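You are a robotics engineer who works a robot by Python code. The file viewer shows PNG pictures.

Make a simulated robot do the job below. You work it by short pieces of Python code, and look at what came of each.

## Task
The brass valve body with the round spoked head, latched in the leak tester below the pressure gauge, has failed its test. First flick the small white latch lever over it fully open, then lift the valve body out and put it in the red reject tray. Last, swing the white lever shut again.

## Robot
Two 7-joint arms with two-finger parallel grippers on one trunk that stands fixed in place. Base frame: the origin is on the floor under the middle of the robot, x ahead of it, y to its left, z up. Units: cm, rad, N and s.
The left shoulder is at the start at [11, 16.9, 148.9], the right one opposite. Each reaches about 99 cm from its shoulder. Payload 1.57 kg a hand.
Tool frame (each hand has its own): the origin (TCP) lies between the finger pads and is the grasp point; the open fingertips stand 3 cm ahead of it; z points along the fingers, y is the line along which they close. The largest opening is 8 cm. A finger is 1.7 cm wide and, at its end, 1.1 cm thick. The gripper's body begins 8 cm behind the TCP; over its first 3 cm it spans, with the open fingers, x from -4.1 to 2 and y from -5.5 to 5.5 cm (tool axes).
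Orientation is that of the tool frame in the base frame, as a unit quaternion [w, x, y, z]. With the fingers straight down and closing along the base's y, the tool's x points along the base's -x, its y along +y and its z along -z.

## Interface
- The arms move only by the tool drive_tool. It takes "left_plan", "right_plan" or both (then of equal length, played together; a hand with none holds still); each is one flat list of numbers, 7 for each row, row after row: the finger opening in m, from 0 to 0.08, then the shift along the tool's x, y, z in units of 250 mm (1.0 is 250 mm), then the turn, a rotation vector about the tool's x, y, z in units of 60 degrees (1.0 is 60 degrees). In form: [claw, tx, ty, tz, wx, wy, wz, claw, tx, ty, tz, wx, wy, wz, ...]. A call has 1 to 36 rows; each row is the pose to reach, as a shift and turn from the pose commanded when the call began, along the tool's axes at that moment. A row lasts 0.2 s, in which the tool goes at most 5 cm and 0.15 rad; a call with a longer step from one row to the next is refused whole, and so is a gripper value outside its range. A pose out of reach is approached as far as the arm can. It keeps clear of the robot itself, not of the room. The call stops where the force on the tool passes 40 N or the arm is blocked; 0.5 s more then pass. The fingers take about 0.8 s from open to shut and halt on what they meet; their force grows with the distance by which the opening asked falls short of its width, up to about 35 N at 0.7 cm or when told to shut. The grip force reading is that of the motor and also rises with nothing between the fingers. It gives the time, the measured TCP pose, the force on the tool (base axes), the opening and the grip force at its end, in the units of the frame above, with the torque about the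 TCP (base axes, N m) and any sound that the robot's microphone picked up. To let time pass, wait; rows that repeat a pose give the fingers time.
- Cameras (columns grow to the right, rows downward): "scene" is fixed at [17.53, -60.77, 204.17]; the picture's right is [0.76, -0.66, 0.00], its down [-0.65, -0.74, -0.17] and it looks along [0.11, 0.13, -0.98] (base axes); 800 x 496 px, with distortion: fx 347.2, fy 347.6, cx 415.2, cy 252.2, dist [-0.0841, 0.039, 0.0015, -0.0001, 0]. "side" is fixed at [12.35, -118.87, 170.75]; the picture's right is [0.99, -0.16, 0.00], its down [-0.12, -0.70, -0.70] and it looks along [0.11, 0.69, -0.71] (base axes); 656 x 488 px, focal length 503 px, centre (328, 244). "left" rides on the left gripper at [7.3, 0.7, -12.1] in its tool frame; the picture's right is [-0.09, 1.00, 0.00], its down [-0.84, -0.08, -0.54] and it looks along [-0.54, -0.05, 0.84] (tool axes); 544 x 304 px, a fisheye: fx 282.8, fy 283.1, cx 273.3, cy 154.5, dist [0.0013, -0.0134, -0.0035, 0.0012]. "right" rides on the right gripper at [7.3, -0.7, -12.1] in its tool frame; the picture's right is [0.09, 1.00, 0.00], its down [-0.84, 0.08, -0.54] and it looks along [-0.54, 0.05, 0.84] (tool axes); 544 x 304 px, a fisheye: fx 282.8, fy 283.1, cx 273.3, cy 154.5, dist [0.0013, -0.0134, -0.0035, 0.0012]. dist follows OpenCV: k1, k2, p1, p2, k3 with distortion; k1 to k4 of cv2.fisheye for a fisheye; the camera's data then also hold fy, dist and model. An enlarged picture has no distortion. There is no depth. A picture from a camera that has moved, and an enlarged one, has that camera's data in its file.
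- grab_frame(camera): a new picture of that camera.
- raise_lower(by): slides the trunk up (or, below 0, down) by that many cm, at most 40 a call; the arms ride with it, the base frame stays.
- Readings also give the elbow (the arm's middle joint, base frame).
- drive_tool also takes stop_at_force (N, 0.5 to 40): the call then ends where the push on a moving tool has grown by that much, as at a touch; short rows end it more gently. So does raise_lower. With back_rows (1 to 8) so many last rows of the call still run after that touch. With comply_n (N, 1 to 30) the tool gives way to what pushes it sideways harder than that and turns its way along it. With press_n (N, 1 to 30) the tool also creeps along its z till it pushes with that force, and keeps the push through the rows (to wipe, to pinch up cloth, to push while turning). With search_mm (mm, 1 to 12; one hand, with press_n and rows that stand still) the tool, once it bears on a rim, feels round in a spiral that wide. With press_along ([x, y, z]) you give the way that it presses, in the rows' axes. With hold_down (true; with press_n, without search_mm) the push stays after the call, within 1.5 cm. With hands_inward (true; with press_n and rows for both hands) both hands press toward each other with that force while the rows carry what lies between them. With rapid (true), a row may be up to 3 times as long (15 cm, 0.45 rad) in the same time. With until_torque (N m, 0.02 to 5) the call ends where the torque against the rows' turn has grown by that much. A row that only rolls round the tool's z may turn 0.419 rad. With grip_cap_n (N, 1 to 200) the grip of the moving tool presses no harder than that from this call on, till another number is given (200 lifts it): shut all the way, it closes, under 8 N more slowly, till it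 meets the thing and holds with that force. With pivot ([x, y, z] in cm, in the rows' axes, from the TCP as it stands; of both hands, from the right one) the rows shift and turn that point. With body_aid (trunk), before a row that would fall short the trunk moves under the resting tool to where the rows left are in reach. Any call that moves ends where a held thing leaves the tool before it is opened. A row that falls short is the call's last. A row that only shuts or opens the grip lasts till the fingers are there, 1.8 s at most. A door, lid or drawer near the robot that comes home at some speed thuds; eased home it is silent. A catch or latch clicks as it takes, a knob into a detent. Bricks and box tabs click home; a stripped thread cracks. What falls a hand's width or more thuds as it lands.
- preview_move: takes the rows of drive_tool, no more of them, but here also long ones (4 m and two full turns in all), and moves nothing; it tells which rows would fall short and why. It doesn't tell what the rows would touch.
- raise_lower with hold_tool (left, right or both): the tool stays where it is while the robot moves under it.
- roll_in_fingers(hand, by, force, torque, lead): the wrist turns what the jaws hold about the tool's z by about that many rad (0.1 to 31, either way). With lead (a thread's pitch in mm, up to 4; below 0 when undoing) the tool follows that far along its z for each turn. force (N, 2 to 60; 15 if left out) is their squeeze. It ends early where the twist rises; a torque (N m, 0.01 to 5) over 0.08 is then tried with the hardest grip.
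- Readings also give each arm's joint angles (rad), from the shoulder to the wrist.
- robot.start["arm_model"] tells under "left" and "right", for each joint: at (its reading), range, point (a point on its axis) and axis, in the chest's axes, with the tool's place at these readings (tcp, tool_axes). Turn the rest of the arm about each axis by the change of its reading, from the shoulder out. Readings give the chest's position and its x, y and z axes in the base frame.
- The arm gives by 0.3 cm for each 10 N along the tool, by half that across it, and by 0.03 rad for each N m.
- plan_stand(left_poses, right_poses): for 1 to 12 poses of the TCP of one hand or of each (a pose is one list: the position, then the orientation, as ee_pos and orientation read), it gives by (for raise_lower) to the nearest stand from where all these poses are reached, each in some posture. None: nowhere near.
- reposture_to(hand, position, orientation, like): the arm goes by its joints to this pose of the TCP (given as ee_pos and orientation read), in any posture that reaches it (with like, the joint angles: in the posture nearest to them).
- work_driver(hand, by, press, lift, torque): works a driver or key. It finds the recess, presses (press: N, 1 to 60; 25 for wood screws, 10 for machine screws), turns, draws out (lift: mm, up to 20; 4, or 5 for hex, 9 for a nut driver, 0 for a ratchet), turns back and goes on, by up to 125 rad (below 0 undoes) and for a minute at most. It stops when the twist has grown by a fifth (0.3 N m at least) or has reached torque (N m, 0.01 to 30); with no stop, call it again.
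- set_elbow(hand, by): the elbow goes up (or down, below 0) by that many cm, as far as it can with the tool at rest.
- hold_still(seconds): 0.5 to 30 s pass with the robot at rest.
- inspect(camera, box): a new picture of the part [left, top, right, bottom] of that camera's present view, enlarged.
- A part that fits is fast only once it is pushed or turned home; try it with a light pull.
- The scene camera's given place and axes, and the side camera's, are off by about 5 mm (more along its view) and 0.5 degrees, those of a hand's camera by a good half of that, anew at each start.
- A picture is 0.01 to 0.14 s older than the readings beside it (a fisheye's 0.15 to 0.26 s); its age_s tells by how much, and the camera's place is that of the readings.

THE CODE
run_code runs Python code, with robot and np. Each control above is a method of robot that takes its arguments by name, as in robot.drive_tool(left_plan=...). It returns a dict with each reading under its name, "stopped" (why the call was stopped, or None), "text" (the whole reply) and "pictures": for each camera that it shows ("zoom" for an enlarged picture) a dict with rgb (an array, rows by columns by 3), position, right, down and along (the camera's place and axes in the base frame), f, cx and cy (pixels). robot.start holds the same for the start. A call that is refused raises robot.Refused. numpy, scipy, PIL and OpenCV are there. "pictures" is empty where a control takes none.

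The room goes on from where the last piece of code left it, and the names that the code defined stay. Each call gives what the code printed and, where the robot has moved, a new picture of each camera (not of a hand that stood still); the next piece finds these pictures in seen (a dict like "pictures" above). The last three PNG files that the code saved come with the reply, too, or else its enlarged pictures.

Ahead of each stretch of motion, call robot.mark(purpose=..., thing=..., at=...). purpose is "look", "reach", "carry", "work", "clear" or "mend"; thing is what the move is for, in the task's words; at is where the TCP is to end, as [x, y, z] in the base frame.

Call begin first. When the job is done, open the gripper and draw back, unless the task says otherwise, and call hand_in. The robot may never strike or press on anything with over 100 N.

Request:
begin()

```text
The code runs in /workdir/runs/start0.
time: 0.0
left_ee_pos: [59.02, -7.04, 117.93]
left_orientation: [-0.001, 0.0, 1.0, 0.001]
left_ft_force: [1.2, 0.2, 0.5]
left_moment: [0.01, 0.0, 0.04]
left_width: 8.01
left_grip_force: 0.1
left_joint angles: [-1.381, 0.574, 0.593, 0.112, -0.162, -0.689, 0.12]
left_elbow: [39.75, -4.82, 139.87]
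right_ee_pos: [47.44, -53.25, 121.96]
right_orientation: [-0.001, 0.0, 1.0, 0.0]
right_ft_force: [-0.1, 0.7, 0.0]
right_moment: [0.01, -0.01, -0.01]
right_width: 7.97
right_grip_force: 0.0
right_joint angles: [-0.255, 0.649, 0.635, 0.105, -0.41, -0.689, -1.201]
right_elbow: [40.23, -35.12, 144.02]
trunk travel left (down, up): [-80.3, 8.7]
chest position: [0.32, -0.17, 140.37]
chest axes: [[1.0, 0.0, -0.0028], [0.0, 1.0, 0.0015], [0.0028, -0.0015, 1.0]]
at 0 s; pictures: scene, right, left, side
```

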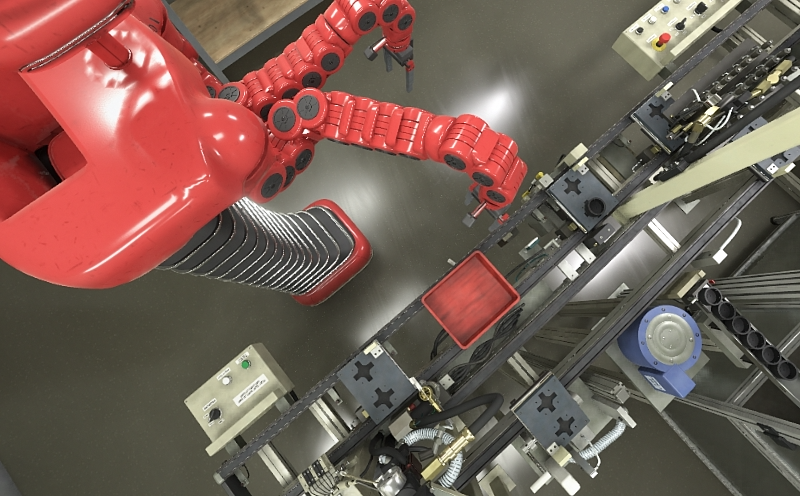

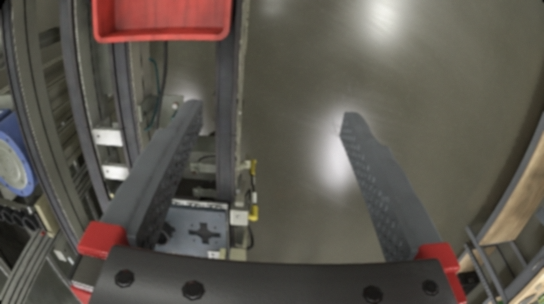

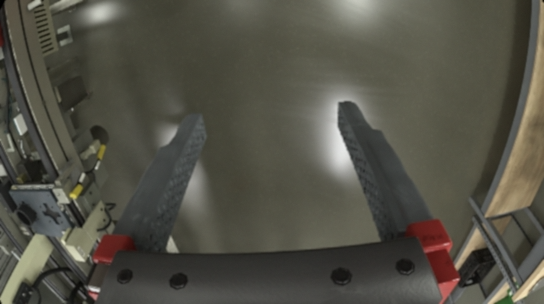

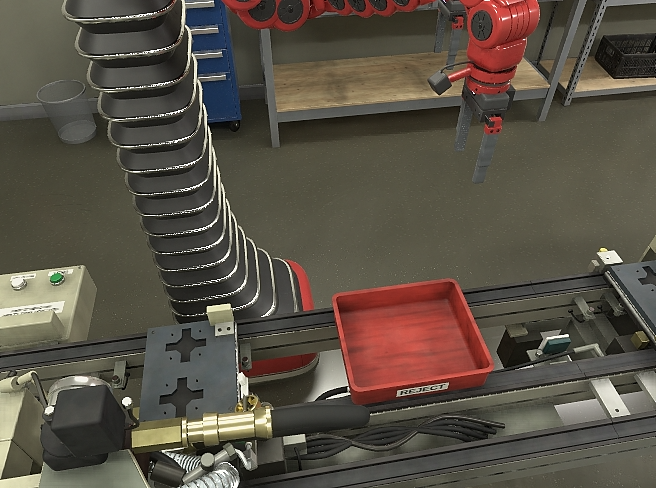

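```python
from PIL import Image
import cv2
def sv(p,n): Image.fromarray(p['rgb']).save(n)
a=robot.inspect(camera='scene',box=[330,340,510,496]); sv(a['pictures']['zoom'],'a.png')
print({k:v for k,v in a['pictures']['zoom'].items() if k!='rgb'})
b=robot.inspect(camera='side',box=[130,300,330,488]); sv(b['pictures']['zoom'],'b.png')
print({k:v for k,v in b['pictures']['zoom'].items() if k!='rgb'})
print(robot.start.keys())
print({k:v for k,v in robot.start['pictures']['right'].items() if k!='rgb'})
```

```text
{'position': array([ 17.53, -60.77, 204.17]), 'right': array([ 0.7556, -0.655 ,  0.    ]), 'down': array([-0.645 , -0.7441, -0.1741]), 'along': array([ 0.1141,  0.1316, -0.9847]), 'f': 1057.6, 'cx': 384.5, 'cy': -268.3, 'age_s': 0.07}
{'position': array([  12.35, -118.87,  170.75]), 'right': array([ 0.9867, -0.1628,  0.    ]), 'down': array([-0.1159, -0.7023, -0.7024]), 'along': array([ 0.1143,  0.693 , -0.7118]), 'f': 1305.8, 'cx': 582.4, 'cy': -145.4, 'age_s': 0.103}
dict_keys(['stopped', 'text', 'time', 'left_ee_pos', 'left_orientation', 'left_ft_force', 'left_moment', 'left_width', 'left_grip_force', 'left_joint angles', 'left_elbow', 'right_ee_pos', 'right_orientation', 'right_ft_force', 'right_moment', 'right_width', 'right_grip_force', 'right_joint angles', 'right_elbow', 'trunk travel left (down, up)', 'chest position', 'chest axes', 'pictures', 'arm_model'])
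{'position': array([ 40.1 , -53.89, 134.06]), 'right': array([-9.110e-02,  9.958e-01,  9.000e-04]), 'down': array([0.8385, 0.0762, 0.5396]), 'along': array([ 0.5373,  0.0499, -0.842 ]), 'f': 282.8, 'cx': 273.3, 'cy': 154.5, 'fy': 283.1, 'dist': array([ 0.0013, -0.0134, -0.0035,  0.0012]), 'model': 'fisheye', 'age_s': 0.215}
at 0 s; pictures: a.png, b.png
```

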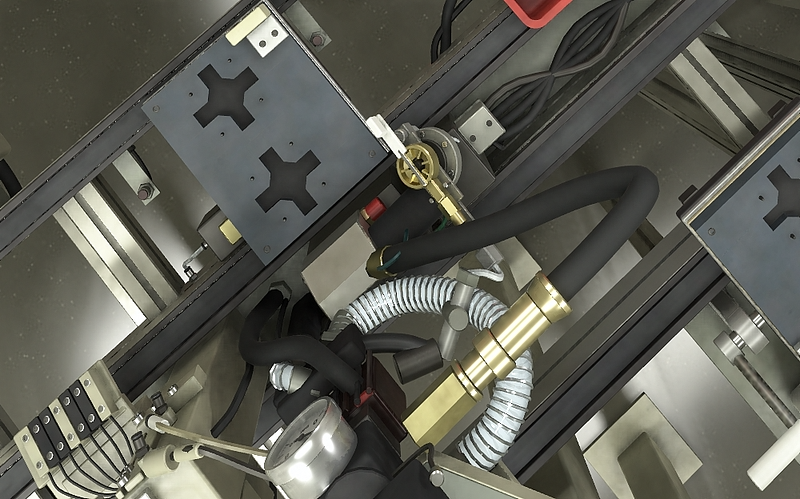

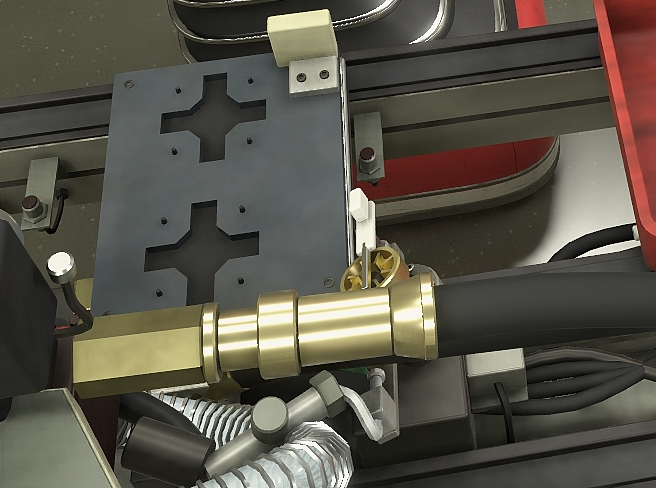

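```python
a=robot.inspect(camera='scene',box=[398,370,468,430]); sv(a['pictures']['zoom'],'a.png'); ZA=a['pictures']['zoom']
print({k:v for k,v in a['pictures']['zoom'].items() if k!='rgb'})
b=robot.inspect(camera='side',box=[215,360,285,430]); sv(b['pictures']['zoom'],'b.png'); ZB=b['pictures']['zoom']
print({k:v for k,v in b['pictures']['zoom'].items() if k!='rgb'})
c=robot.inspect(camera='side',box=[195,400,295,488]); sv(c['pictures']['zoom'],'c.png'); ZC=c['pictures']['zoom']
print({k:v for k,v in ZC.items() if k!='rgb'})
print(robot.start['arm_model'])
```

```text
{'position': array([ 17.53, -60.77, 204.17]), 'right': array([ 0.7556, -0.655 ,  0.    ]), 'down': array([-0.645 , -0.7441, -0.1741]), 'along': array([ 0.1141,  0.1316, -0.9847]), 'f': 2774.7, 'cx': 254.6, 'cy': -947.9, 'age_s': 0.07}
{'position': array([  12.35, -118.87,  170.75]), 'right': array([ 0.9867, -0.1628,  0.    ]), 'down': array([-0.1159, -0.7023, -0.7024]), 'along': array([ 0.1143,  0.693 , -0.7118]), 'f': 3507.0, 'cx': 871.8, 'cy': -808.7, 'age_s': 0.103}
{'position': array([  12.35, -118.87,  170.75]), 'right': array([ 0.9867, -0.1628,  0.    ]), 'down': array([-0.1159, -0.7023, -0.7024]), 'along': array([ 0.1143,  0.693 , -0.7118]), 'f': 2789.7, 'cx': 788.3, 'cy': -865.1, 'age_s': 0.103}
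{'left': {'at': [-1.38108, 0.57491, 0.59306, 0.1117, -0.16249, -0.68958, 0.12078], 'range': [[-2.46091, 2.46091], [-0.41888, 0.64577], [-0.62832, 0.62832], [-0.29671, 0.64577], [-2.86234, 2.86234], [-0.68068, 0.68068], [-3.00197, 3.00197]], 'point': [[10.58, 17.16, 8.56], [12.2, 8.9, -7.11], [17.32, -0.71, -5.46], [39.28, -4.4, -0.33], [44.29, -5.0, 2.44], [58.31, -6.71, -0.43], [58.34, -6.72, -6.43]], 'axis': [[-0.0028, 0.0015, 1.0], [-2.9462, -0.5655, -0.0075], [-0.0634, 0.3042, 1.9757], [-0.7852, -3.8802, 0.5723], [-0.8701, 0.105, -0.4815], [-0.3617, -2.9781, 0.0039], [-0.0045, 0.0019, 1.0]], 'slides': [False, False, False, False, False, False, False], 'tcp': [58.41, -6.75, -21.93], 'tool_axes': [[-1.0, 0.0001, -0.0045], [0.0001, 1.0, -0.0019], [0.0045, -0.0019, -1.0]]}, 'right': {'at': [-0.25517, 0.64944, 0.63565, 0.10472, -0.41085, -0.68941, -1.20079], 'range': [[-2.46091, 2.46091], [-0.41888, 0.64577], [-0.62832, 0.62832], [-0.29671, 0.64577], [-2.86234, 2.86234], [-0.68068, 0.68068], [-3.00197, 3.00197]], 'point': [[10.58, -16.71, 8.61], [19.36, -14.46, -6.0], [29.56, -15.32, -2.14], [39.71, -34.97, 3.7], [41.53, -39.68, 6.47], [46.65, -52.84, 3.57], [46.67, -52.85, -2.43]], 'axis': [[0.0028, -0.0015, -1.0], [0.757, -2.9029, 0.0065], [0.7184, 0.1832, -1.8575], [-3.136, -2.041, -1.4142], [0.3162, -0.8184, 0.4799], [-2.7963, -1.0864, -0.0101], [0.0042, -0.0016, -1.0]], 'slides': [False, False, False, False, False, False, False], 'tcp': [46.74, -52.87, -17.93], 'tool_axes': [[-1.0, -0.0005, -0.0042], [-0.0005, 1.0, -0.0016], [0.0042, -0.0016, -1.0]]}}
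at 0 s; pictures: a.png, b.png, c.png
```

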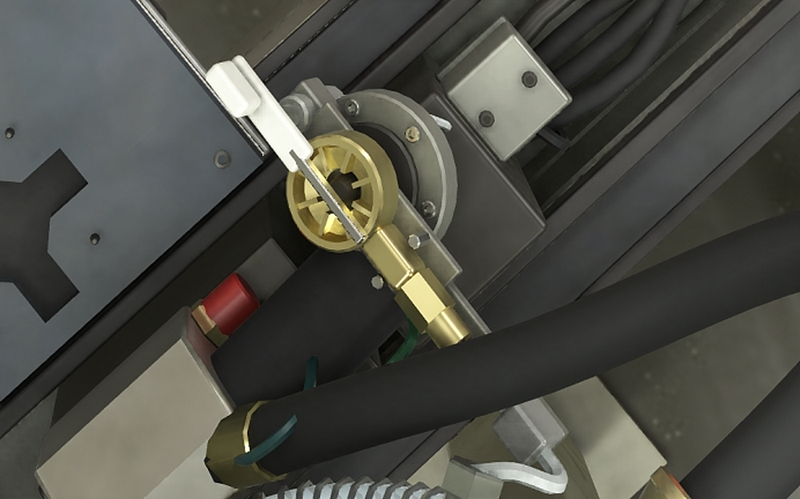

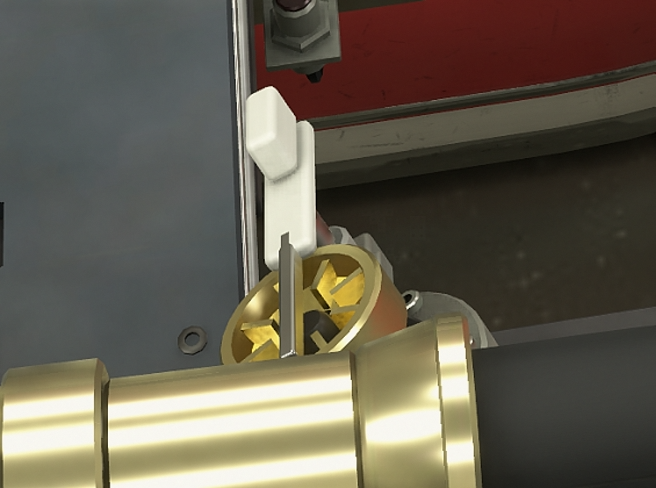

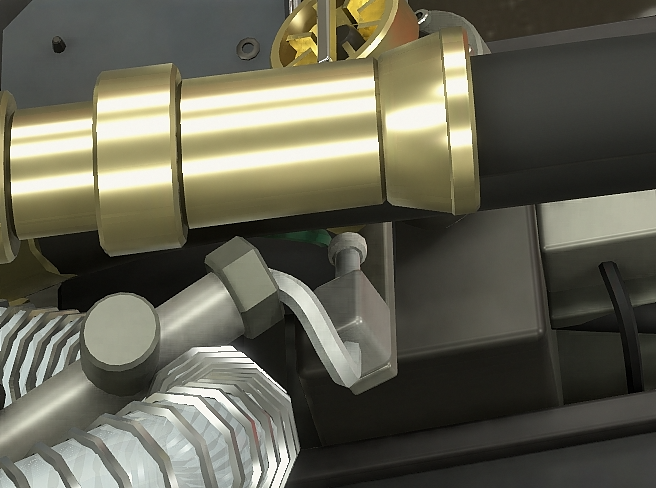

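```python
np.set_printoptions(precision=2,suppress=True)
def ray(p,u,v):
    fx=p['f']; fy=p.get('fy',fx)
    if 'dist' in p and p['dist'] is not None:
        K=np.array([[fx,0,p['cx']],[0,fy,p['cy']],[0,0,1.]])
        pt=np.array([[[u,v]]],float)
        if p.get('model')=='fisheye': x,y=cv2.fisheye.undistortPoints(pt,K,np.array(p['dist'],float))[0,0]
        else: x,y=cv2.undistortPoints(pt,K,np.array(p['dist'],float))[0,0]
    else: x=(u-p['cx'])/fx; y=(v-p['cy'])/fy
    d=np.array(p['right'])*x+np.array(p['down'])*y+np.array(p['along'])
    return np.array(p['position'],float),d/np.linalg.norm(d)
def tri(*rs):
    A=np.zeros((3,3));b=np.zeros(3)
    for o,d in rs:
        M=np.eye(3)-np.outer(d,d);A+=M;b+=M@o
    X=np.linalg.solve(A,b)
    return X,[round(float(np.linalg.norm(np.cross(X-o,d))),2) for o,d in rs]
def proj(p,X):
    X=np.atleast_2d(np.array(X,float))-p['position']
    c=np.stack([X@p['right'],X@p['down'],X@p['along']],1)
    fx=p['f']; fy=p.get('fy',fx)
    K=np.array([[fx,0,p['cx']],[0,fy,p['cy']],[0,0,1.]])
    if 'dist' in p and p['dist'] is not None:
        if p.get('model')=='fisheye': return cv2.fisheye.projectPoints(c[None],np.zeros(3),np.zeros(3),K,np.array(p['dist'],float))[0][0]
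        return cv2.projectPoints(c,np.zeros(3),np.zeros(3),K,np.array(p['dist'],float))[0][:,0]
    return np.stack([c[:,0]/c[:,2]*fx+p['cx'],c[:,1]/c[:,2]*fy+p['cy']],1)
def atz(r,z):
    o,d=r; return o+d*(z-o[2])/d[2]
for n,pa,pb in [('tab top',(226,82),(262,116)),('blade root',(292,152),(285,235)),('blade tip',(361,243),(288,357)),('head ctr',(337,192),(300,312)),('post',(297,108),(340,240)),('handle end',(240,58),(305,123)),('elbow blk',(527,422),None)]:
    if pb: print(n,tri(ray(ZA,*pa),ray(ZB,*pb)))
print('pipe',tri(ray(ZA,555,480),ray(ZC,355,380)))
S0=robot.start['pictures']
for n,pa,pb in [('tray1',(477,251),(455,280)),('tray2',(521,298),(493,369)),('tray3',(464,349),(353,393)),('tray4',(421,299),(333,295))]:
    print(n,tri(ray(S0['scene'],*pa),ray(S0['side'],*pb)))
r=robot.inspect(camera='right',box=[100,150,300,304]); sv(r['pictures']['zoom'],'a.png')
a=robot.inspect(camera='scene',box=[408,374,448,414]); sv(a['pictures']['zoom'],'b.png'); ZD=a['pictures']['zoom']
a=robot.inspect(camera='side',box=[0,340,400,488]); sv(a['pictures']['zoom'],'c.png'); ZE=a['pictures']['zoom']
```

```text
tab top (array([  4.55, -74.84,  97.19]), [0.59, 0.59])
blade root (array([  4.91, -78.2 ,  97.62]), [0.66, 0.66])
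blade tip (array([  4.95, -81.9 ,  99.08]), [0.69, 0.69])
head ctr (array([  5.22, -80.26,  97.87]), [0.62, 0.62])
post (array([  5.91, -77.47,  95.73]), [0.74, 0.74])
handle end (array([  5.43, -74.66,  96.31]), [0.63, 0.63])
pipe (array([  5.4 , -91.52, 101.7 ]), [0.84, 0.84])
tray1 (array([ 46.43, -59.13,  95.17]), [1.08, 1.08])
tray2 (array([ 46.41, -79.2 ,  95.32]), [0.72, 0.72])
tray3 (array([ 22.47, -78.97,  93.94]), [0.65, 0.65])
tray4 (array([ 22.55, -58.65,  94.82]), [0.7, 0.7])
at 0 s; pictures: a.png, b.png, c.png
```

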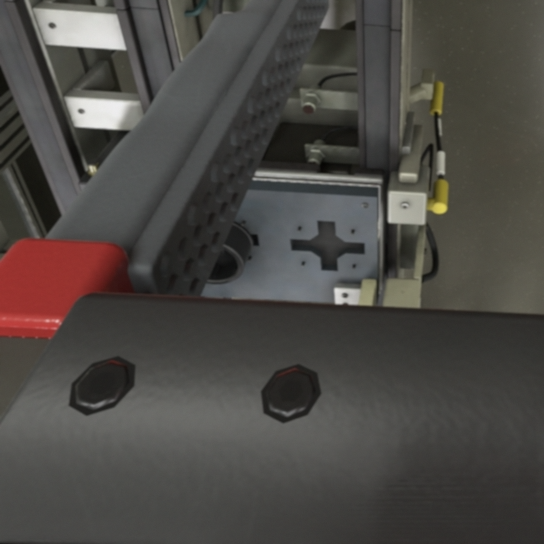

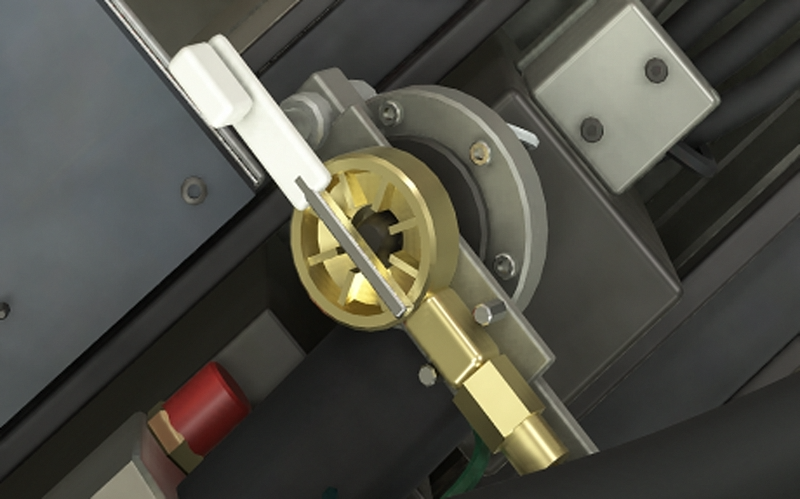

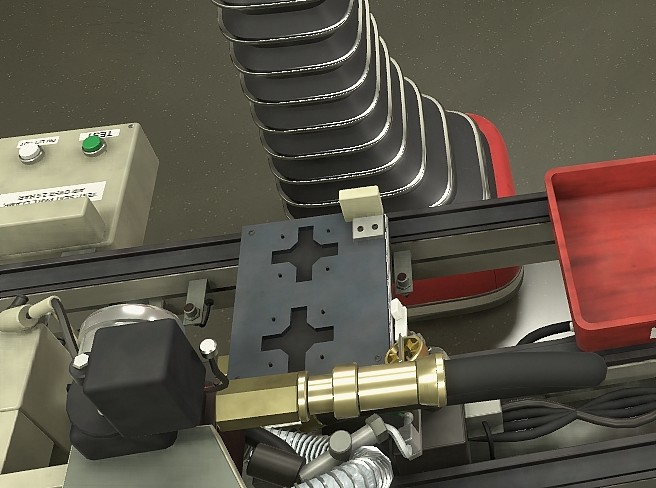

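```python
a=robot.inspect(camera='scene',box=[330,340,510,496]); Z1=a['pictures']['zoom']
b=robot.inspect(camera='side',box=[130,300,330,488]); Z2=b['pictures']['zoom']
print('fitting end',tri(ray(Z1,552,295),ray(Z2,432,315)))
print('fitting hex',tri(ray(Z1,462,380),ray(Z2,205,343)))
print('hose tip',tri(ray(Z1,645,180),ray(ZE,595,368)))
print('knob',tri(ray(Z1,457,319),ray(Z2,269,415)))
print('plate hole a',tri(ray(Z1,372,154),ray(Z2,329,282)))
print('plate hole b',tri(ray(Z1,157,108),ray(Z2,129,84)))
print('plate screw',tri(ray(Z1,274,32),ray(Z2,325,74)))
print('plate screw2',tri(ray(Z1,263,41),ray(Z2,302,77)))
print('sensor',tri(ray(Z1,317,40),ray(Z2,367,154)))
print('gauge',tri(ray(Z1,315,450),ray(ZE,130,325)))
a=robot.inspect(camera='scene',box=[414,382,440,406]); ZF=a['pictures']['zoom']; sv(ZF,'a.png')
a=robot.inspect(camera='side',box=[230,384,266,416]); ZG=a['pictures']['zoom']; sv(ZG,'b.png')
```

```text
fitting end (array([  9.19, -91.51, 114.38]), [0.8, 0.8])
fitting hex (array([ -0.51, -91.31, 114.57]), [0.5, 0.5])
hose tip (array([ 20.58, -91.13, 111.45]), [0.71, 0.71])
knob (array([  0.49, -90.76, 104.75]), [0.63, 0.63])
plate hole a (array([  2.05, -77.53,  92.21]), [0.7, 0.7])
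plate hole b (array([-11.61, -59.92,  92.23]), [0.56, 0.56])
plate screw (array([  2.34, -62.  ,  93.14]), [0.69, 0.69])
plate screw2 (array([  0.8 , -61.94,  93.04]), [0.58, 0.58])
sensor (array([  4.51, -65.69,  87.82]), [0.71, 0.71])
gauge (array([-11.11, -86.32, 118.76]), [0.28, 0.28])
at 0 s; pictures: a.png, b.png
```

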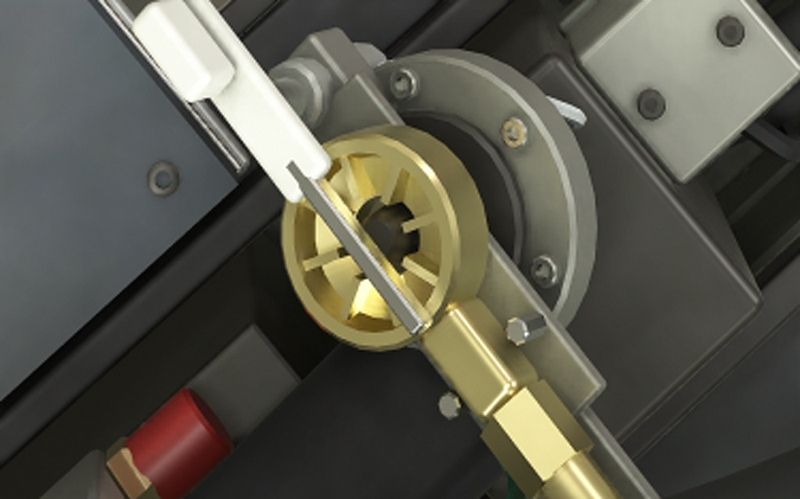

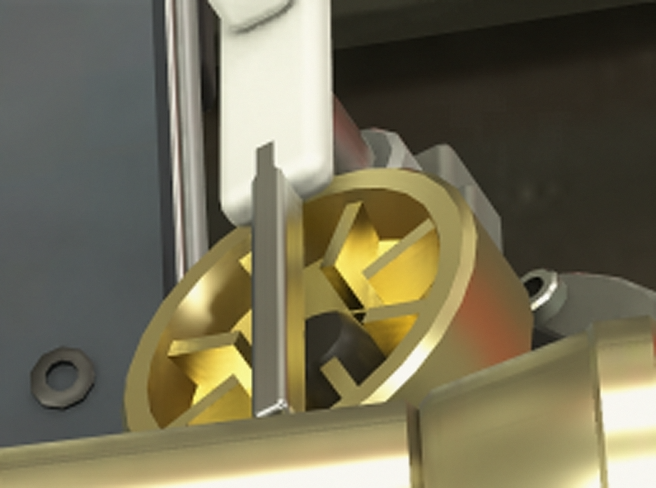

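```python
from scipy.optimize import least_squares
from scipy.spatial.transform import Rotation as Rot, Slerp
pA=[(283,225),(290,275),(310,318),(340,343),(370,351),(405,345),(432,325),(452,285),(457,245),(448,200),(425,162),(390,138),(355,132),(325,143)]
pB=[(125,395),(135,350),(165,300),(200,260),(240,228),(335,180),(380,168),(430,177),(465,205),(476,245),(468,295),(440,350),(400,398)]
def unit(v): v=np.array(v,float); return v/np.linalg.norm(v)
def res(x):
    c=x[:3]; n=unit([x[3],x[4],1]); r=x[5]; out=[]
    for P,pts,s in((ZF,pA,1),(ZG,pB,-1)):
        for u,v in pts:
            o,d=ray(P,u,v); o=o+np.array([s*x[6],0,0])
            X=o+d*((c-o)@n)/(d@n); out.append(np.linalg.norm(X-c)-r)
    return out
f=least_squares(res,[5,-80,98,-.4,.3,2,0.]); print(f.x,unit([f.x[3],f.x[4],1]),np.std(f.fun))
print(robot.plan_stand(right_poses=[[5,-76,98,0,0.7071,0.7071,0],[34,-69,98,0,0.7071,0.7071,0],[5,-72,110,0,0.7071,0.7071,0]]))
```

```text
[  5.14 -80.24  97.54  -0.39   0.39   1.99   0.7 ] [-0.34  0.34  0.88] 0.032355482283838166
{'stopped': None, 'text': 'by: -10.0', 'by': -10.0, 'pictures': {}}
at 0 s; pictures: scene, side
```

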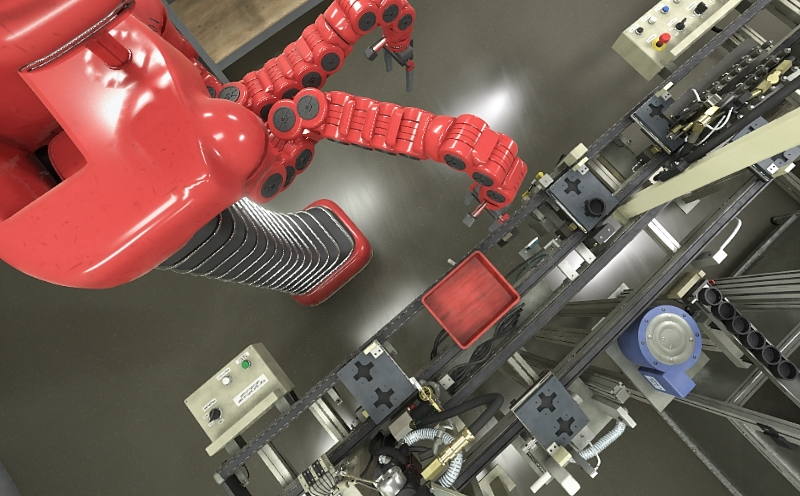

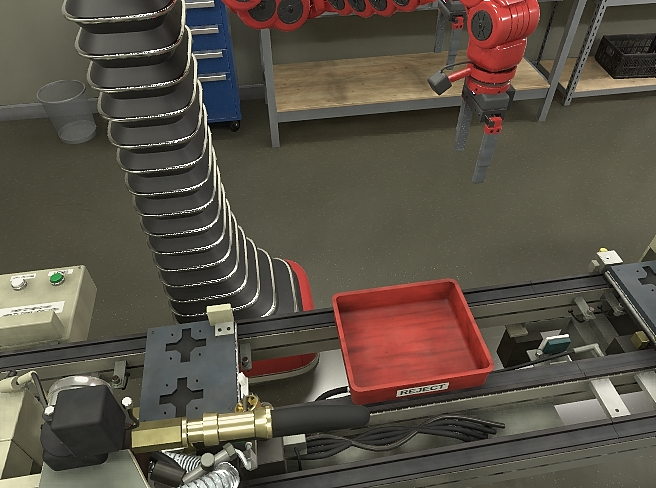

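```python
n=unit([-0.34,0.34,0.88]); a_=unit([0,-0.93,0.36]); a_=unit(a_-n*(a_@n)); b_=np.cross(n,a_)
C=np.array([5.14,-80.24,97.54])
def q2R(q): return Rot.from_quat([q[1],q[2],q[3],q[0]])
def R2q(R): q=R.as_quat(); return [float(q[3]),float(q[0]),float(q[1]),float(q[2])]
def frame(z,x):
    z=unit(z); x=np.array(x,float); x=unit(x-z*(x@z)); return Rot.from_matrix(np.stack([x,np.cross(z,x),z],1))
def pose(p,R): return [float(v) for v in p]+R2q(R)
Rv=frame(-n,-a_)
def about(ang): return Rot.from_rotvec(n*np.radians(ang))
Rt=frame([0,0,-1],[-0.3,1,0])
base=[pose(C-4*a_+12*n,Rv),pose(C-5*a_+3.5*n,Rv),pose(C+1.5*n,Rv),pose(C+10*n,Rv),pose([34,-67,94],Rt),pose([34,-67,108],Rt)]
print(robot.plan_stand(right_poses=base)['text'])
print(robot.plan_stand(right_poses=base+[pose(C-4*a_+3.5*n,about(s)*Rv) for s in(-50,50)])['text'])
print(robot.plan_stand(right_poses=base+[pose(C-4*a_+3.5*n,about(s)*Rv) for s in(-90,90)])['text'])
cur={'p':np.array(robot.start['right_ee_pos']),'R':q2R(robot.start['right_orientation']),'w':8.0}
def rows_from(lst):
    out=[]
    for p,R,w in lst:
        t=cur['R'].inv().apply(np.array(p)-cur['p'])/25
        rv=(cur['R'].inv()*R).as_rotvec()/np.radians(60)
        out+=[float(w)/100]+[float(v) for v in t]+[float(v) for v in rv]
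    return out
print(robot.preview_move(right_plan=rows_from([(C-4*a_+12*n,Rv,8),(C-5*a_+3.5*n,Rv,8),(C+1.5*n,Rv,8),(C+10*n,Rv,8),([34,-67,108],Rt,8),([34,-67,94],Rt,8)]))['text'])
```

```text
by: -10.0
by: -10.0
by: -10.0
right hand would fall short: row 1, 2, 3, 4, 5, 6 (row 1: joint 2, 3, 6 at its end (1 is at the shoulder); short by 52.4 cm and 1.571 rad; another posture of the arm reaches the last pose; with body_aid the robot looks for a place from which the rows are in reach)
at 0 s; pictures: scene, side
```

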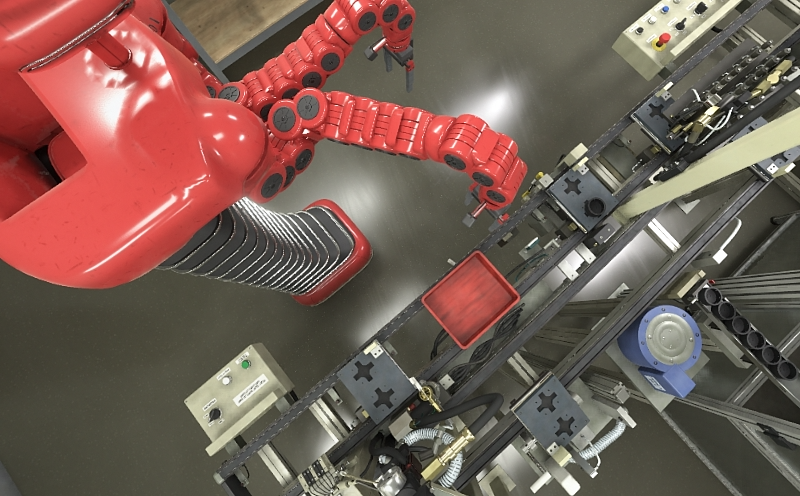

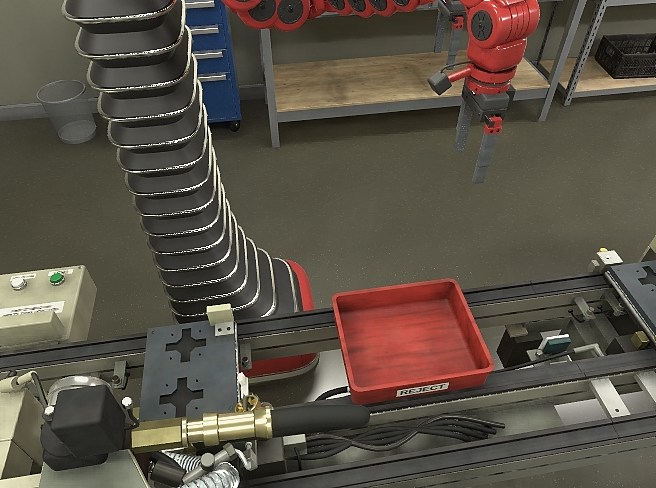

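```python
AM=robot.start['arm_model']['right']
q0=np.array(AM['at']); rng=np.array(AM['range']); PT=np.array(AM['point']); AX=np.array(AM['axis'])
chp=np.array(robot.start['chest position']); chR=np.array(robot.start['chest axes']).T
def fk(q,dz=0,all_=False):
    R=np.eye(3); t=np.zeros(3); pts=[]
    for i in range(7):
        pts.append(R@PT[i]+t)
        Ri=Rot.from_rotvec(AX[i]*(q[i]-q0[i])).as_matrix()
        t=R@(PT[i]-Ri@PT[i])+t; R=R@Ri
    p=chR@(R@np.array(AM['tcp'])+t)+chp+[0,0,dz]; RR=Rot.from_matrix(chR@R@np.array(AM['tool_axes']).T)
    if all_: return p,RR,np.array([chR@x+chp+[0,0,dz] for x in pts])
    return p,RR
print(fk(q0)[0])
def ik(p,R,dz,qi,reg=0.3):
    mid=rng.mean(1); half=(rng[:,1]-rng[:,0])/2
    def r(q):
        pp,RR=fk(q,dz); return np.r_[pp-p,(RR*R.inv()).as_rotvec()*30,reg*((q-mid)/half)**3*0.3]
    f=least_squares(r,np.clip(qi,rng[:,0]+1e-3,rng[:,1]-1e-3),bounds=(rng[:,0],rng[:,1]))
    return f.x,np.linalg.norm(f.fun[:6])
for dz in (0,-10,-15,-20,-25):
    print(dz); q=q0.copy()
    for P in base:
        q,e=ik(np.array(P[:3]),q2R(P[3:]),dz,q); print('  ',np.array(P[:3]),q,round(e,2),fk(q,dz,True)[2][3])
```

```text
[ 47.01 -53.01 122.23]
0
   [  1.07 -72.44 106.63] [ 1.46  0.56  0.39 -0.16  0.5  -0.34 -1.  ] 0.0 [ -4.46 -53.75 140.8 ]
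   [  3.95 -74.39  98.81] [ 1.42  0.47  0.36 -0.11  0.72 -0.34 -1.02] 0.0 [ -1.67 -55.91 133.15]
   [  4.63 -79.73  98.86] [ 1.47  0.42  0.27  0.03  0.65 -0.43 -0.61] 0.0 [ -0.14 -56.66 128.31]
   [  1.75 -76.85 106.32] [ 1.44  0.52  0.35 -0.08  0.53 -0.4  -0.81] 0.0 [ -2.13 -55.6  137.87]
   [ 34. -67.  94.] [ 0.85  0.43  0.17 -0.01  0.09 -0.42  0.07] 0.0 [ 29.34 -54.64 129.39]
   [ 34. -67. 108.] [ 0.67  0.57  0.31 -0.07 -0.08 -0.46  0.01] 0.0 [ 29.67 -52.87 141.72]
-10
   [  1.07 -72.44 106.63] [ 1.05  0.65  0.63 -0.03  0.15 -0.51 -0.8 ] 0.35 [  1.11 -50.04 133.86]
   [  3.95 -74.39  98.81] [ 1.41  0.58  0.37 -0.14  0.44 -0.35 -0.86] 0.0 [ -1.9  -54.59 132.14]
   [  4.63 -79.73  98.86] [ 1.39  0.53  0.33 -0.03  0.49 -0.44 -0.64] 0.0 [  0.6  -56.63 128.06]
   [  1.75 -76.85 106.32] [ 1.47  0.62  0.32 -0.09  0.33 -0.43 -0.66] 0.0 [ -2.2  -53.88 135.7 ]
   [ 34. -67.  94.] [ 0.69  0.53  0.3  -0.06 -0.01 -0.44 -0.01] 0.0 [ 30.03 -53.48 128.51]
   [ 34. -67. 108.] [ 0.56  0.65  0.37 -0.05 -0.24 -0.55 -0.01] 0.0 [ 29.06 -50.22 137.35]
-15
   [  1.07 -72.44 106.63] [ 1.01  0.65  0.63  0.04  0.15 -0.61 -0.71] 1.41 [  2.71 -50.47 128.86]
   [  3.95 -74.39  98.81] [ 1.47  0.63  0.32 -0.16  0.34 -0.36 -0.74] 0.0 [ -2.24 -53.61 131.26]
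   [  4.63 -79.73  98.86] [ 1.37  0.57  0.34 -0.04  0.39 -0.46 -0.59] 0.0 [  0.84 -55.91 126.79]
   [  1.75 -76.85 106.32] [ 1.23  0.65  0.46 -0.02  0.2  -0.53 -0.62] 0.0 [  0.64 -52.46 131.25]
   [ 34. -67.  94.] [ 0.67  0.58  0.31 -0.08 -0.1  -0.47  0.01] 0.0 [ 29.54 -52.73 127.5 ]
   [ 34. -67. 108.] [ 0.39  0.65  0.46  0.05 -0.31 -0.66 -0.12] 0.0 [ 30.81 -48.18 131.3 ]
-20
   [  1.07 -72.44 106.63] [ 0.97  0.65  0.63  0.1   0.16 -0.68 -0.64] 1.56 [  3.78 -50.71 123.86]
   [  3.95 -74.39  98.81] [ 0.97  0.65  0.63  0.    0.15 -0.54 -0.7 ] 0.18 [  4.08 -50.78 123.86]
   [  4.63 -79.73  98.86] [ 1.39  0.61  0.31 -0.04  0.32 -0.49 -0.52] 0.0 [  0.84 -55.11 125.13]
   [  1.75 -76.85 106.32] [ 1.12  0.65  0.52  0.06  0.18 -0.63 -0.56] 0.0 [  2.78 -52.29 125.51]
   [ 34. -67.  94.] [ 1.42  0.59 -0.25 -0.04  0.1  -0.54  0.35] 0.0 [ 23.75 -53.26 124.09]
   [ 34. -67. 108.] [ 1.43  0.65 -0.23  0.04  0.18 -0.68  0.36] 1.46 [ 22.36 -52.08 128.64]
-25
   [  1.07 -72.44 106.63] [ 1.11  0.65  0.54  0.1   0.21 -0.68 -0.56] 4.71 [  2.23 -51.89 120.24]
   [  3.95 -74.39  98.81] [ 0.92  0.65  0.63  0.07  0.15 -0.63 -0.62] 0.68 [  5.49 -51.03 118.86]
   [  4.63 -79.73  98.86] [ 2.01  0.61 -0.14  0.02  0.47 -0.52 -0.16] 0.0 [ -3.37 -53.54 120.86]
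   [  1.75 -76.85 106.32] [ 2.19  0.63 -0.2   0.08  0.56 -0.62 -0.03] 0.0 [ -6.49 -50.62 122.37]
   [ 34. -67.  94.] [ 1.42  0.63 -0.24 -0.03  0.14 -0.58  0.34] 0.0 [ 23.29 -52.42 121.86]
   [ 34. -67. 108.] [ 1.4   0.65 -0.2   0.05  0.18 -0.68  0.34] 5.78 [ 22.3  -52.41 123.83]
at 0 s; pictures: none, as the robot has not moved
```

```python
from scipy.interpolate import CubicSpline, PchipInterpolator
def path(wps,N=None,vmax=3.5,wmax=0.12,ease=True):
    # wps: list of (p,R,w); smooth path from cur
    P=[cur['p']]+[np.array(w[0],float) for w in wps]; Rs=[cur['R']]+[w[1] for w in wps]; W=[cur['w']]+[w[2] for w in wps]
    s=[0]
    for i in range(1,len(P)):
        s.append(s[-1]+max(np.linalg.norm(P[i]-P[i-1])/vmax,(Rs[i]*Rs[i-1].inv()).magnitude()/wmax,1e-2))
    s=np.array(s)
    if N is None: N=int(np.ceil(s[-1]))+(2 if ease else 0)
    if ease and N>3:
        v=np.ones(N); v[0]=v[-1]=0.35; v[1]=v[-2]=0.75; u=np.cumsum(v)/v.sum()*s[-1]
    else: u=np.arange(1,N+1)/N*s[-1]
    u=np.clip(u,0,s[-1])
    sp=PchipInterpolator(s,np.array(P)); sl=Slerp(s,Rot.concatenate(Rs))
    return [(sp(x),sl(x),float(np.interp(x,s,W))) for x in u]
Plook=C-4*a_+11*n
R0=cur['R']; sl=Slerp([0,1],Rot.concatenate([R0,Rv]))
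L=path([([38,-63,117.5],sl(0.27),8),([21,-69.5,112.5],sl(0.62),8),(Plook,Rv,8)])
print(len(L),Plook)
print(robot.preview_move(right_plan=rows_from(L+[(C-5*a_+3.5*n,Rv,8),(C+1.5*n,Rv,8),(C+10*n,Rv,8),([34,-67,108],Rt,8),([34,-67,94],Rt,8)]))['text'])
```

```text
18 [  1.41 -72.78 105.75]
right hand would fall short: row 1, 2, 3, 4, 5, 6, 7, 8, 9, 10, 11, 12, 13, 14, 15, 16, 17, 18, 19, 20, 21, 22, 23 (row 1: joint 2, 3, 6 at its end (1 is at the shoulder); short by 0.4 cm and 0.017 rad; another posture of the arm reaches the last pose; with body_aid the robot looks for a place from which the rows are in reach)
at 0 s; pictures: scene, side
```

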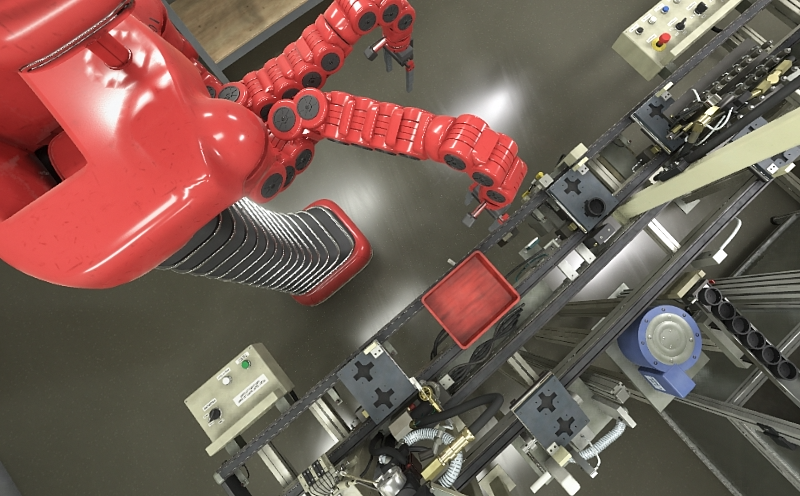

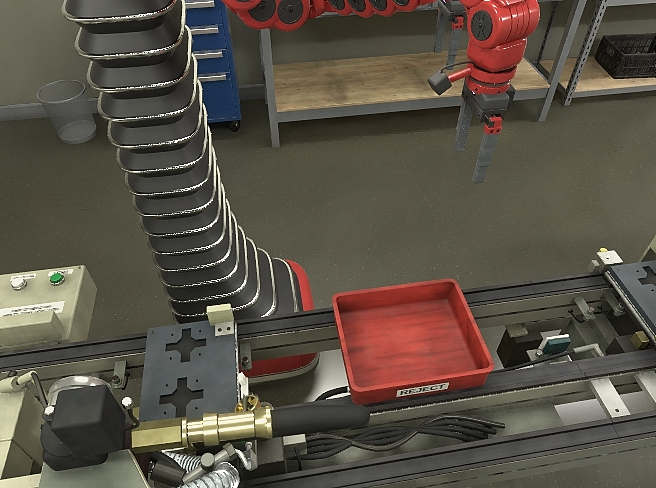

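```python
p0=cur['p']
for d in ([0,0,-3],[0,0,-10],[0,-3,-3],[2,-2,-3],[-3,-6,-10]):
    print(d,robot.preview_move(right_plan=rows_from([(p0+d,R0,8)]))['text'])
tail=[(C-5*a_+3.5*n,Rv,8),(C+1.5*n,Rv,8),(C+10*n,Rv,8),([34,-67,106],Rt,8),([34,-67,94],Rt,8)]
L=path([([45,-58,115],sl(0.1),8),([34,-66,109],sl(0.35),8),([18,-71,107],sl(0.68),8),(Plook,Rv,8)])
print(len(L),robot.preview_move(right_plan=rows_from(L+tail))['text'])
for P in base: print(np.array(P[:3]),robot.plan_stand(right_poses=[P])['text'])
```

```text
[0, 0, -3] right hand would fall short: row 1 (row 1: joint 2, 3, 6 at its end (1 is at the shoulder); short by 2.7 cm and 0.0 rad; no clear posture reaches the last pose from here; it does with the tool turned by [0.0, 0.262, 0.0] rad about the base axes; with body_aid the robot looks for a place from which the rows are in reach)
[0, 0, -10] right hand would fall short: row 1 (row 1: joint 2, 3, 6 at its end (1 is at the shoulder); short by 9.6 cm and 0.0 rad; the last pose is in reach with the trunk moved by -10.0 cm; with body_aid the robot looks for a place from which the rows are in reach)
[0, -3, -3] every row is in reach
[2, -2, -3] every row is in reach
[-3, -6, -10] right hand would fall short: row 1 (row 1: joint 3, 6 at its end (1 is at the shoulder); short by 10.2 cm and 0.017 rad; another posture of the arm reaches the last pose; with body_aid the robot looks for a place from which the rows are in reach)
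19 right hand would fall short: row 2, 3, 4, 5, 6, 7, 8, 9, 10, 11, 12, 13, 14, 15, 16, 17, 18, 19, 20, 21, 22, 23, 24 (row 2: joint 2, 3, 6 at its end (1 is at the shoulder); short by 2.8 cm and 0.052 rad; another posture of the arm reaches the last pose; with body_aid the robot looks for a place from which the rows are in reach)
[  1.07 -72.44 106.63] by: 0.0
[  3.95 -74.39  98.81] by: 0.0
[  4.63 -79.73  98.86] by: -10.0
[  1.75 -76.85 106.32] by: 0.0
[ 34. -67.  94.] by: -10.0
[ 34. -67. 108.] by: 0.0
at 0 s; pictures: scene, side
```

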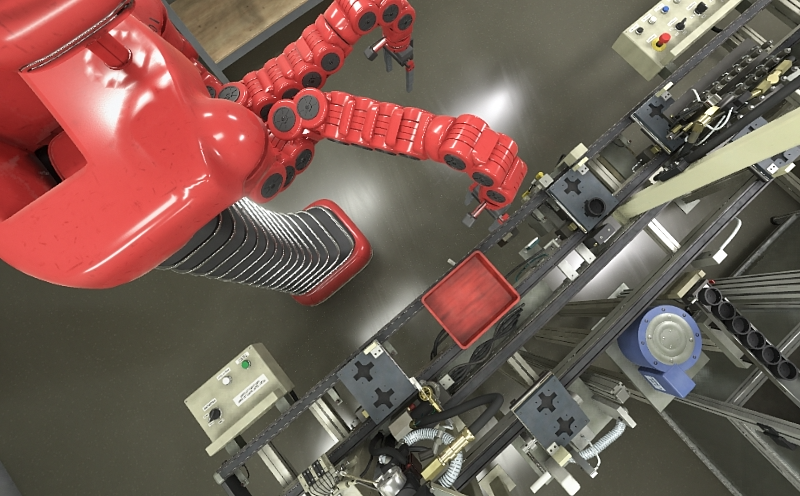

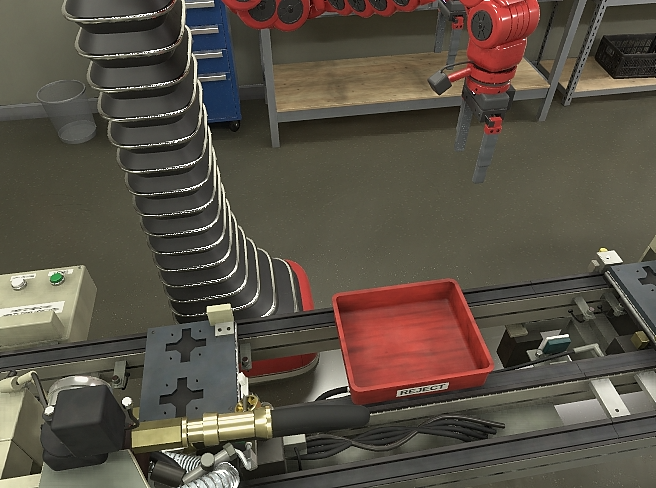

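```python
qg,e=ik(Plook,Rv,0,np.array([1.46,0.56,0.39,-0.16,0.5,-0.34,-1.])); print(qg,e)
off=p0-fk(q0)[0]
L=[]
for t in np.linspace(0,1,21)[1:]:
    p,R=fk(q0+(qg-q0)*t); L.append((p+off*(1-t),R,8))
print(np.array([l[0] for l in L]))
print(robot.preview_move(right_plan=rows_from(L+tail))['text'])
```

```text
[ 1.46  0.55  0.39 -0.15  0.52 -0.34 -1.  ] 0.00038611610405097903
[[ 46.37 -55.64 121.18]
 [ 45.12 -57.91 120.36]
 [ 43.7  -60.05 119.52]
 [ 42.12 -62.07 118.64]
 [ 40.39 -63.94 117.76]
 [ 38.52 -65.67 116.86]
 [ 36.51 -67.25 115.96]
 [ 34.37 -68.67 115.06]
 [ 32.12 -69.94 114.18]
 [ 29.76 -71.05 113.31]
 [ 27.29 -72.01 112.46]
 [ 24.72 -72.8  111.63]
 [ 22.07 -73.44 110.83]
 [ 19.33 -73.9  110.05]
 [ 16.5  -74.19 109.29]
 [ 13.6  -74.31 108.56]
 [ 10.63 -74.24 107.84]
 [  7.6  -73.97 107.14]
 [  4.52 -73.48 106.44]
 [  1.41 -72.78 105.75]]
every row is in reach
at 0 s; pictures: scene, side
```

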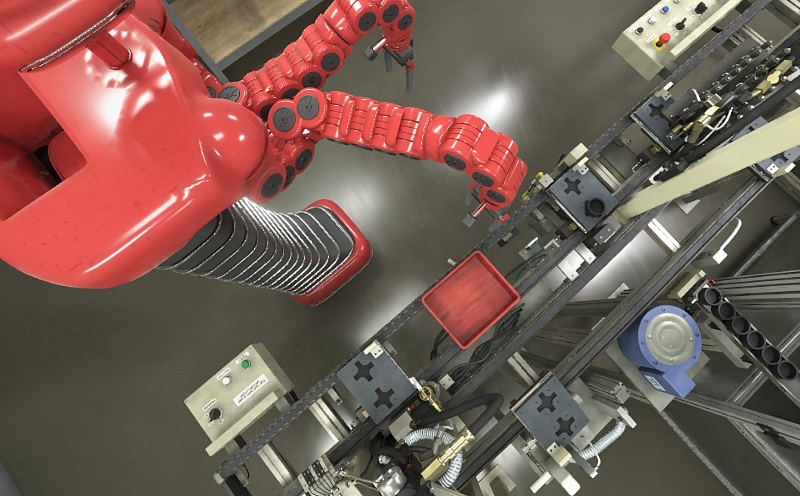

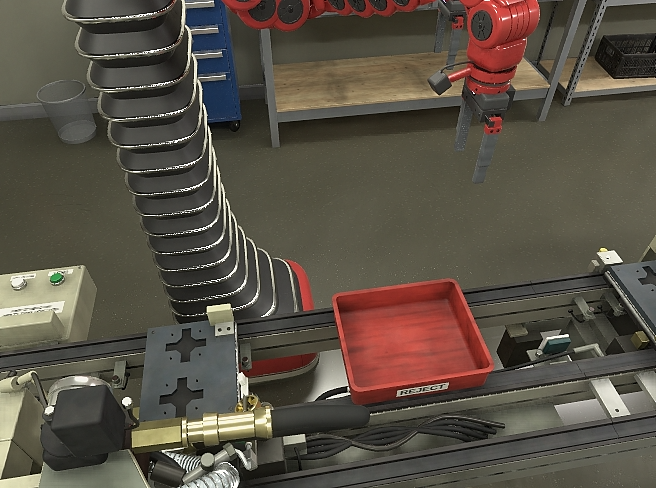

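```python
def go(L,**kw):
    r=robot.drive_tool(right_plan=rows_from(L),**kw)
    if r['stopped'] or any(k in kw for k in('comply_n','press_n')) or np.linalg.norm(np.array(r['right_ee_pos'])-L[-1][0])>0.6:
        cur.update(p=np.array(r['right_ee_pos']),R=q2R(r['right_orientation']),w=L[-1][2])
    else: cur.update(p=np.array(L[-1][0],float),R=L[-1][1],w=L[-1][2])
    print('\n'.join(l for l in r['text'].split('\n') if not l.startswith('left_')))
    return r
N=20; v=np.ones(N); v[0]=v[-1]=0.4; v[1]=v[-2]=0.75; T=np.cumsum(v)/v.sum()
L=[]
for t in T:
    p,R=fk(q0+(qg-q0)*t); L.append((p+off*(1-t),R,8-5*t))
L[-1]=(Plook,Rv,3)
print(robot.preview_move(right_plan=rows_from(L))['text'])
robot.mark(purpose='reach',thing='white latch lever',at=[float(x) for x in Plook])
r=go(L)
H1=robot.grab_frame(camera='right')['pictures']['right']
print(proj(H1,[C,C-5*a_]))
```

```text
every row is in reach
time: 5.4
right_ee_pos: [1.26, -72.7, 105.84]
right_orientation: [0.246, 0.661, 0.708, -0.007]
right_ft_force: [0.4, 1.0, 0.0]
right_moment: [-0.01, -0.01, -0.03]
right_width: 3.02
right_grip_force: 0.0
right_joint angles: [1.367, 0.267, 0.552, 0.278, 1.25, -0.606, -0.169]
right_elbow: [-4.37, -45.42, 122.22]
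right joints allow a turn about the tool's z of: [3.142, -2.793]
trunk travel left (down, up): [-80.3, 8.7]
chest position: [0.14, -0.25, 140.4]
chest axes: [[1.0, -0.0001, -0.0014], [0.0001, 1.0, 0.002], [0.0014, -0.002, 1.0]]
[[269.7  121.65]
 [274.89  68.87]]
at 5 s; pictures: scene, right, side
```

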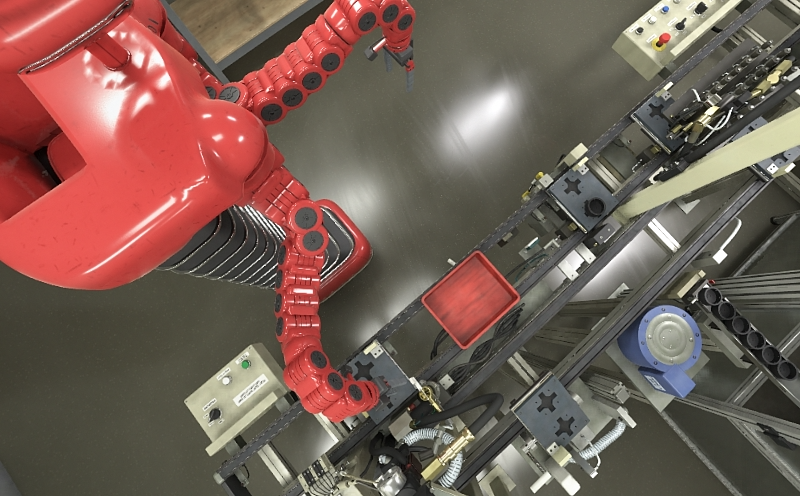

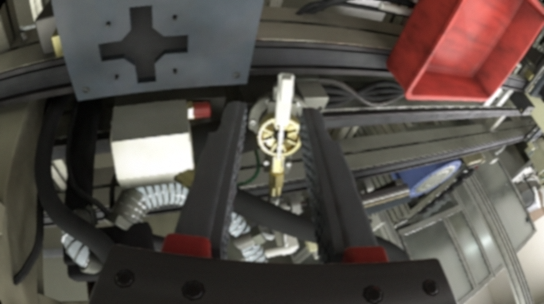

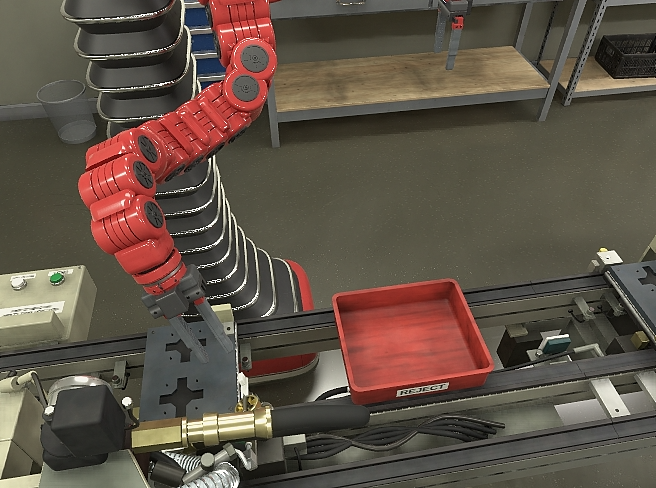

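```python
H1z=robot.inspect(camera='right',box=[215,65,345,205])['pictures']['zoom']; sv(H1z,'a.png')
H1y=robot.inspect(camera='right',box=[245,68,325,160])['pictures']['zoom']; sv(H1y,'b.png')
S1=robot.inspect(camera='side',box=[160,300,280,420])['pictures']['zoom']; sv(S1,'c.png')
for P in (H1z,H1y,S1): print({k:v for k,v in P.items() if k!='rgb'})
```

```text
{'position': array([ -3.45, -61.86, 113.66]), 'right': array([0.94, 0.21, 0.28]), 'down': array([-0.11, -0.59,  0.8 ]), 'along': array([ 0.33, -0.78, -0.53]), 'f': 1048.4, 'cx': 244.7, 'cy': 350.7, 'age_s': 0.231}
{'position': array([ -3.45, -61.86, 113.66]), 'right': array([0.94, 0.21, 0.28]), 'down': array([-0.11, -0.59,  0.8 ]), 'along': array([ 0.33, -0.78, -0.53]), 'f': 1605.1, 'cx': 201.4, 'cy': 512.4, 'age_s': 0.231}
{'position': array([  12.35, -118.87,  170.75]), 'right': array([ 0.99, -0.16,  0.  ]), 'down': array([-0.12, -0.7 , -0.7 ]), 'along': array([ 0.11,  0.69, -0.71]), 'f': 2045.8, 'cx': 767.2, 'cy': -227.7, 'age_s': 0.085}
at 5 s; pictures: a.png, b.png, c.png
```

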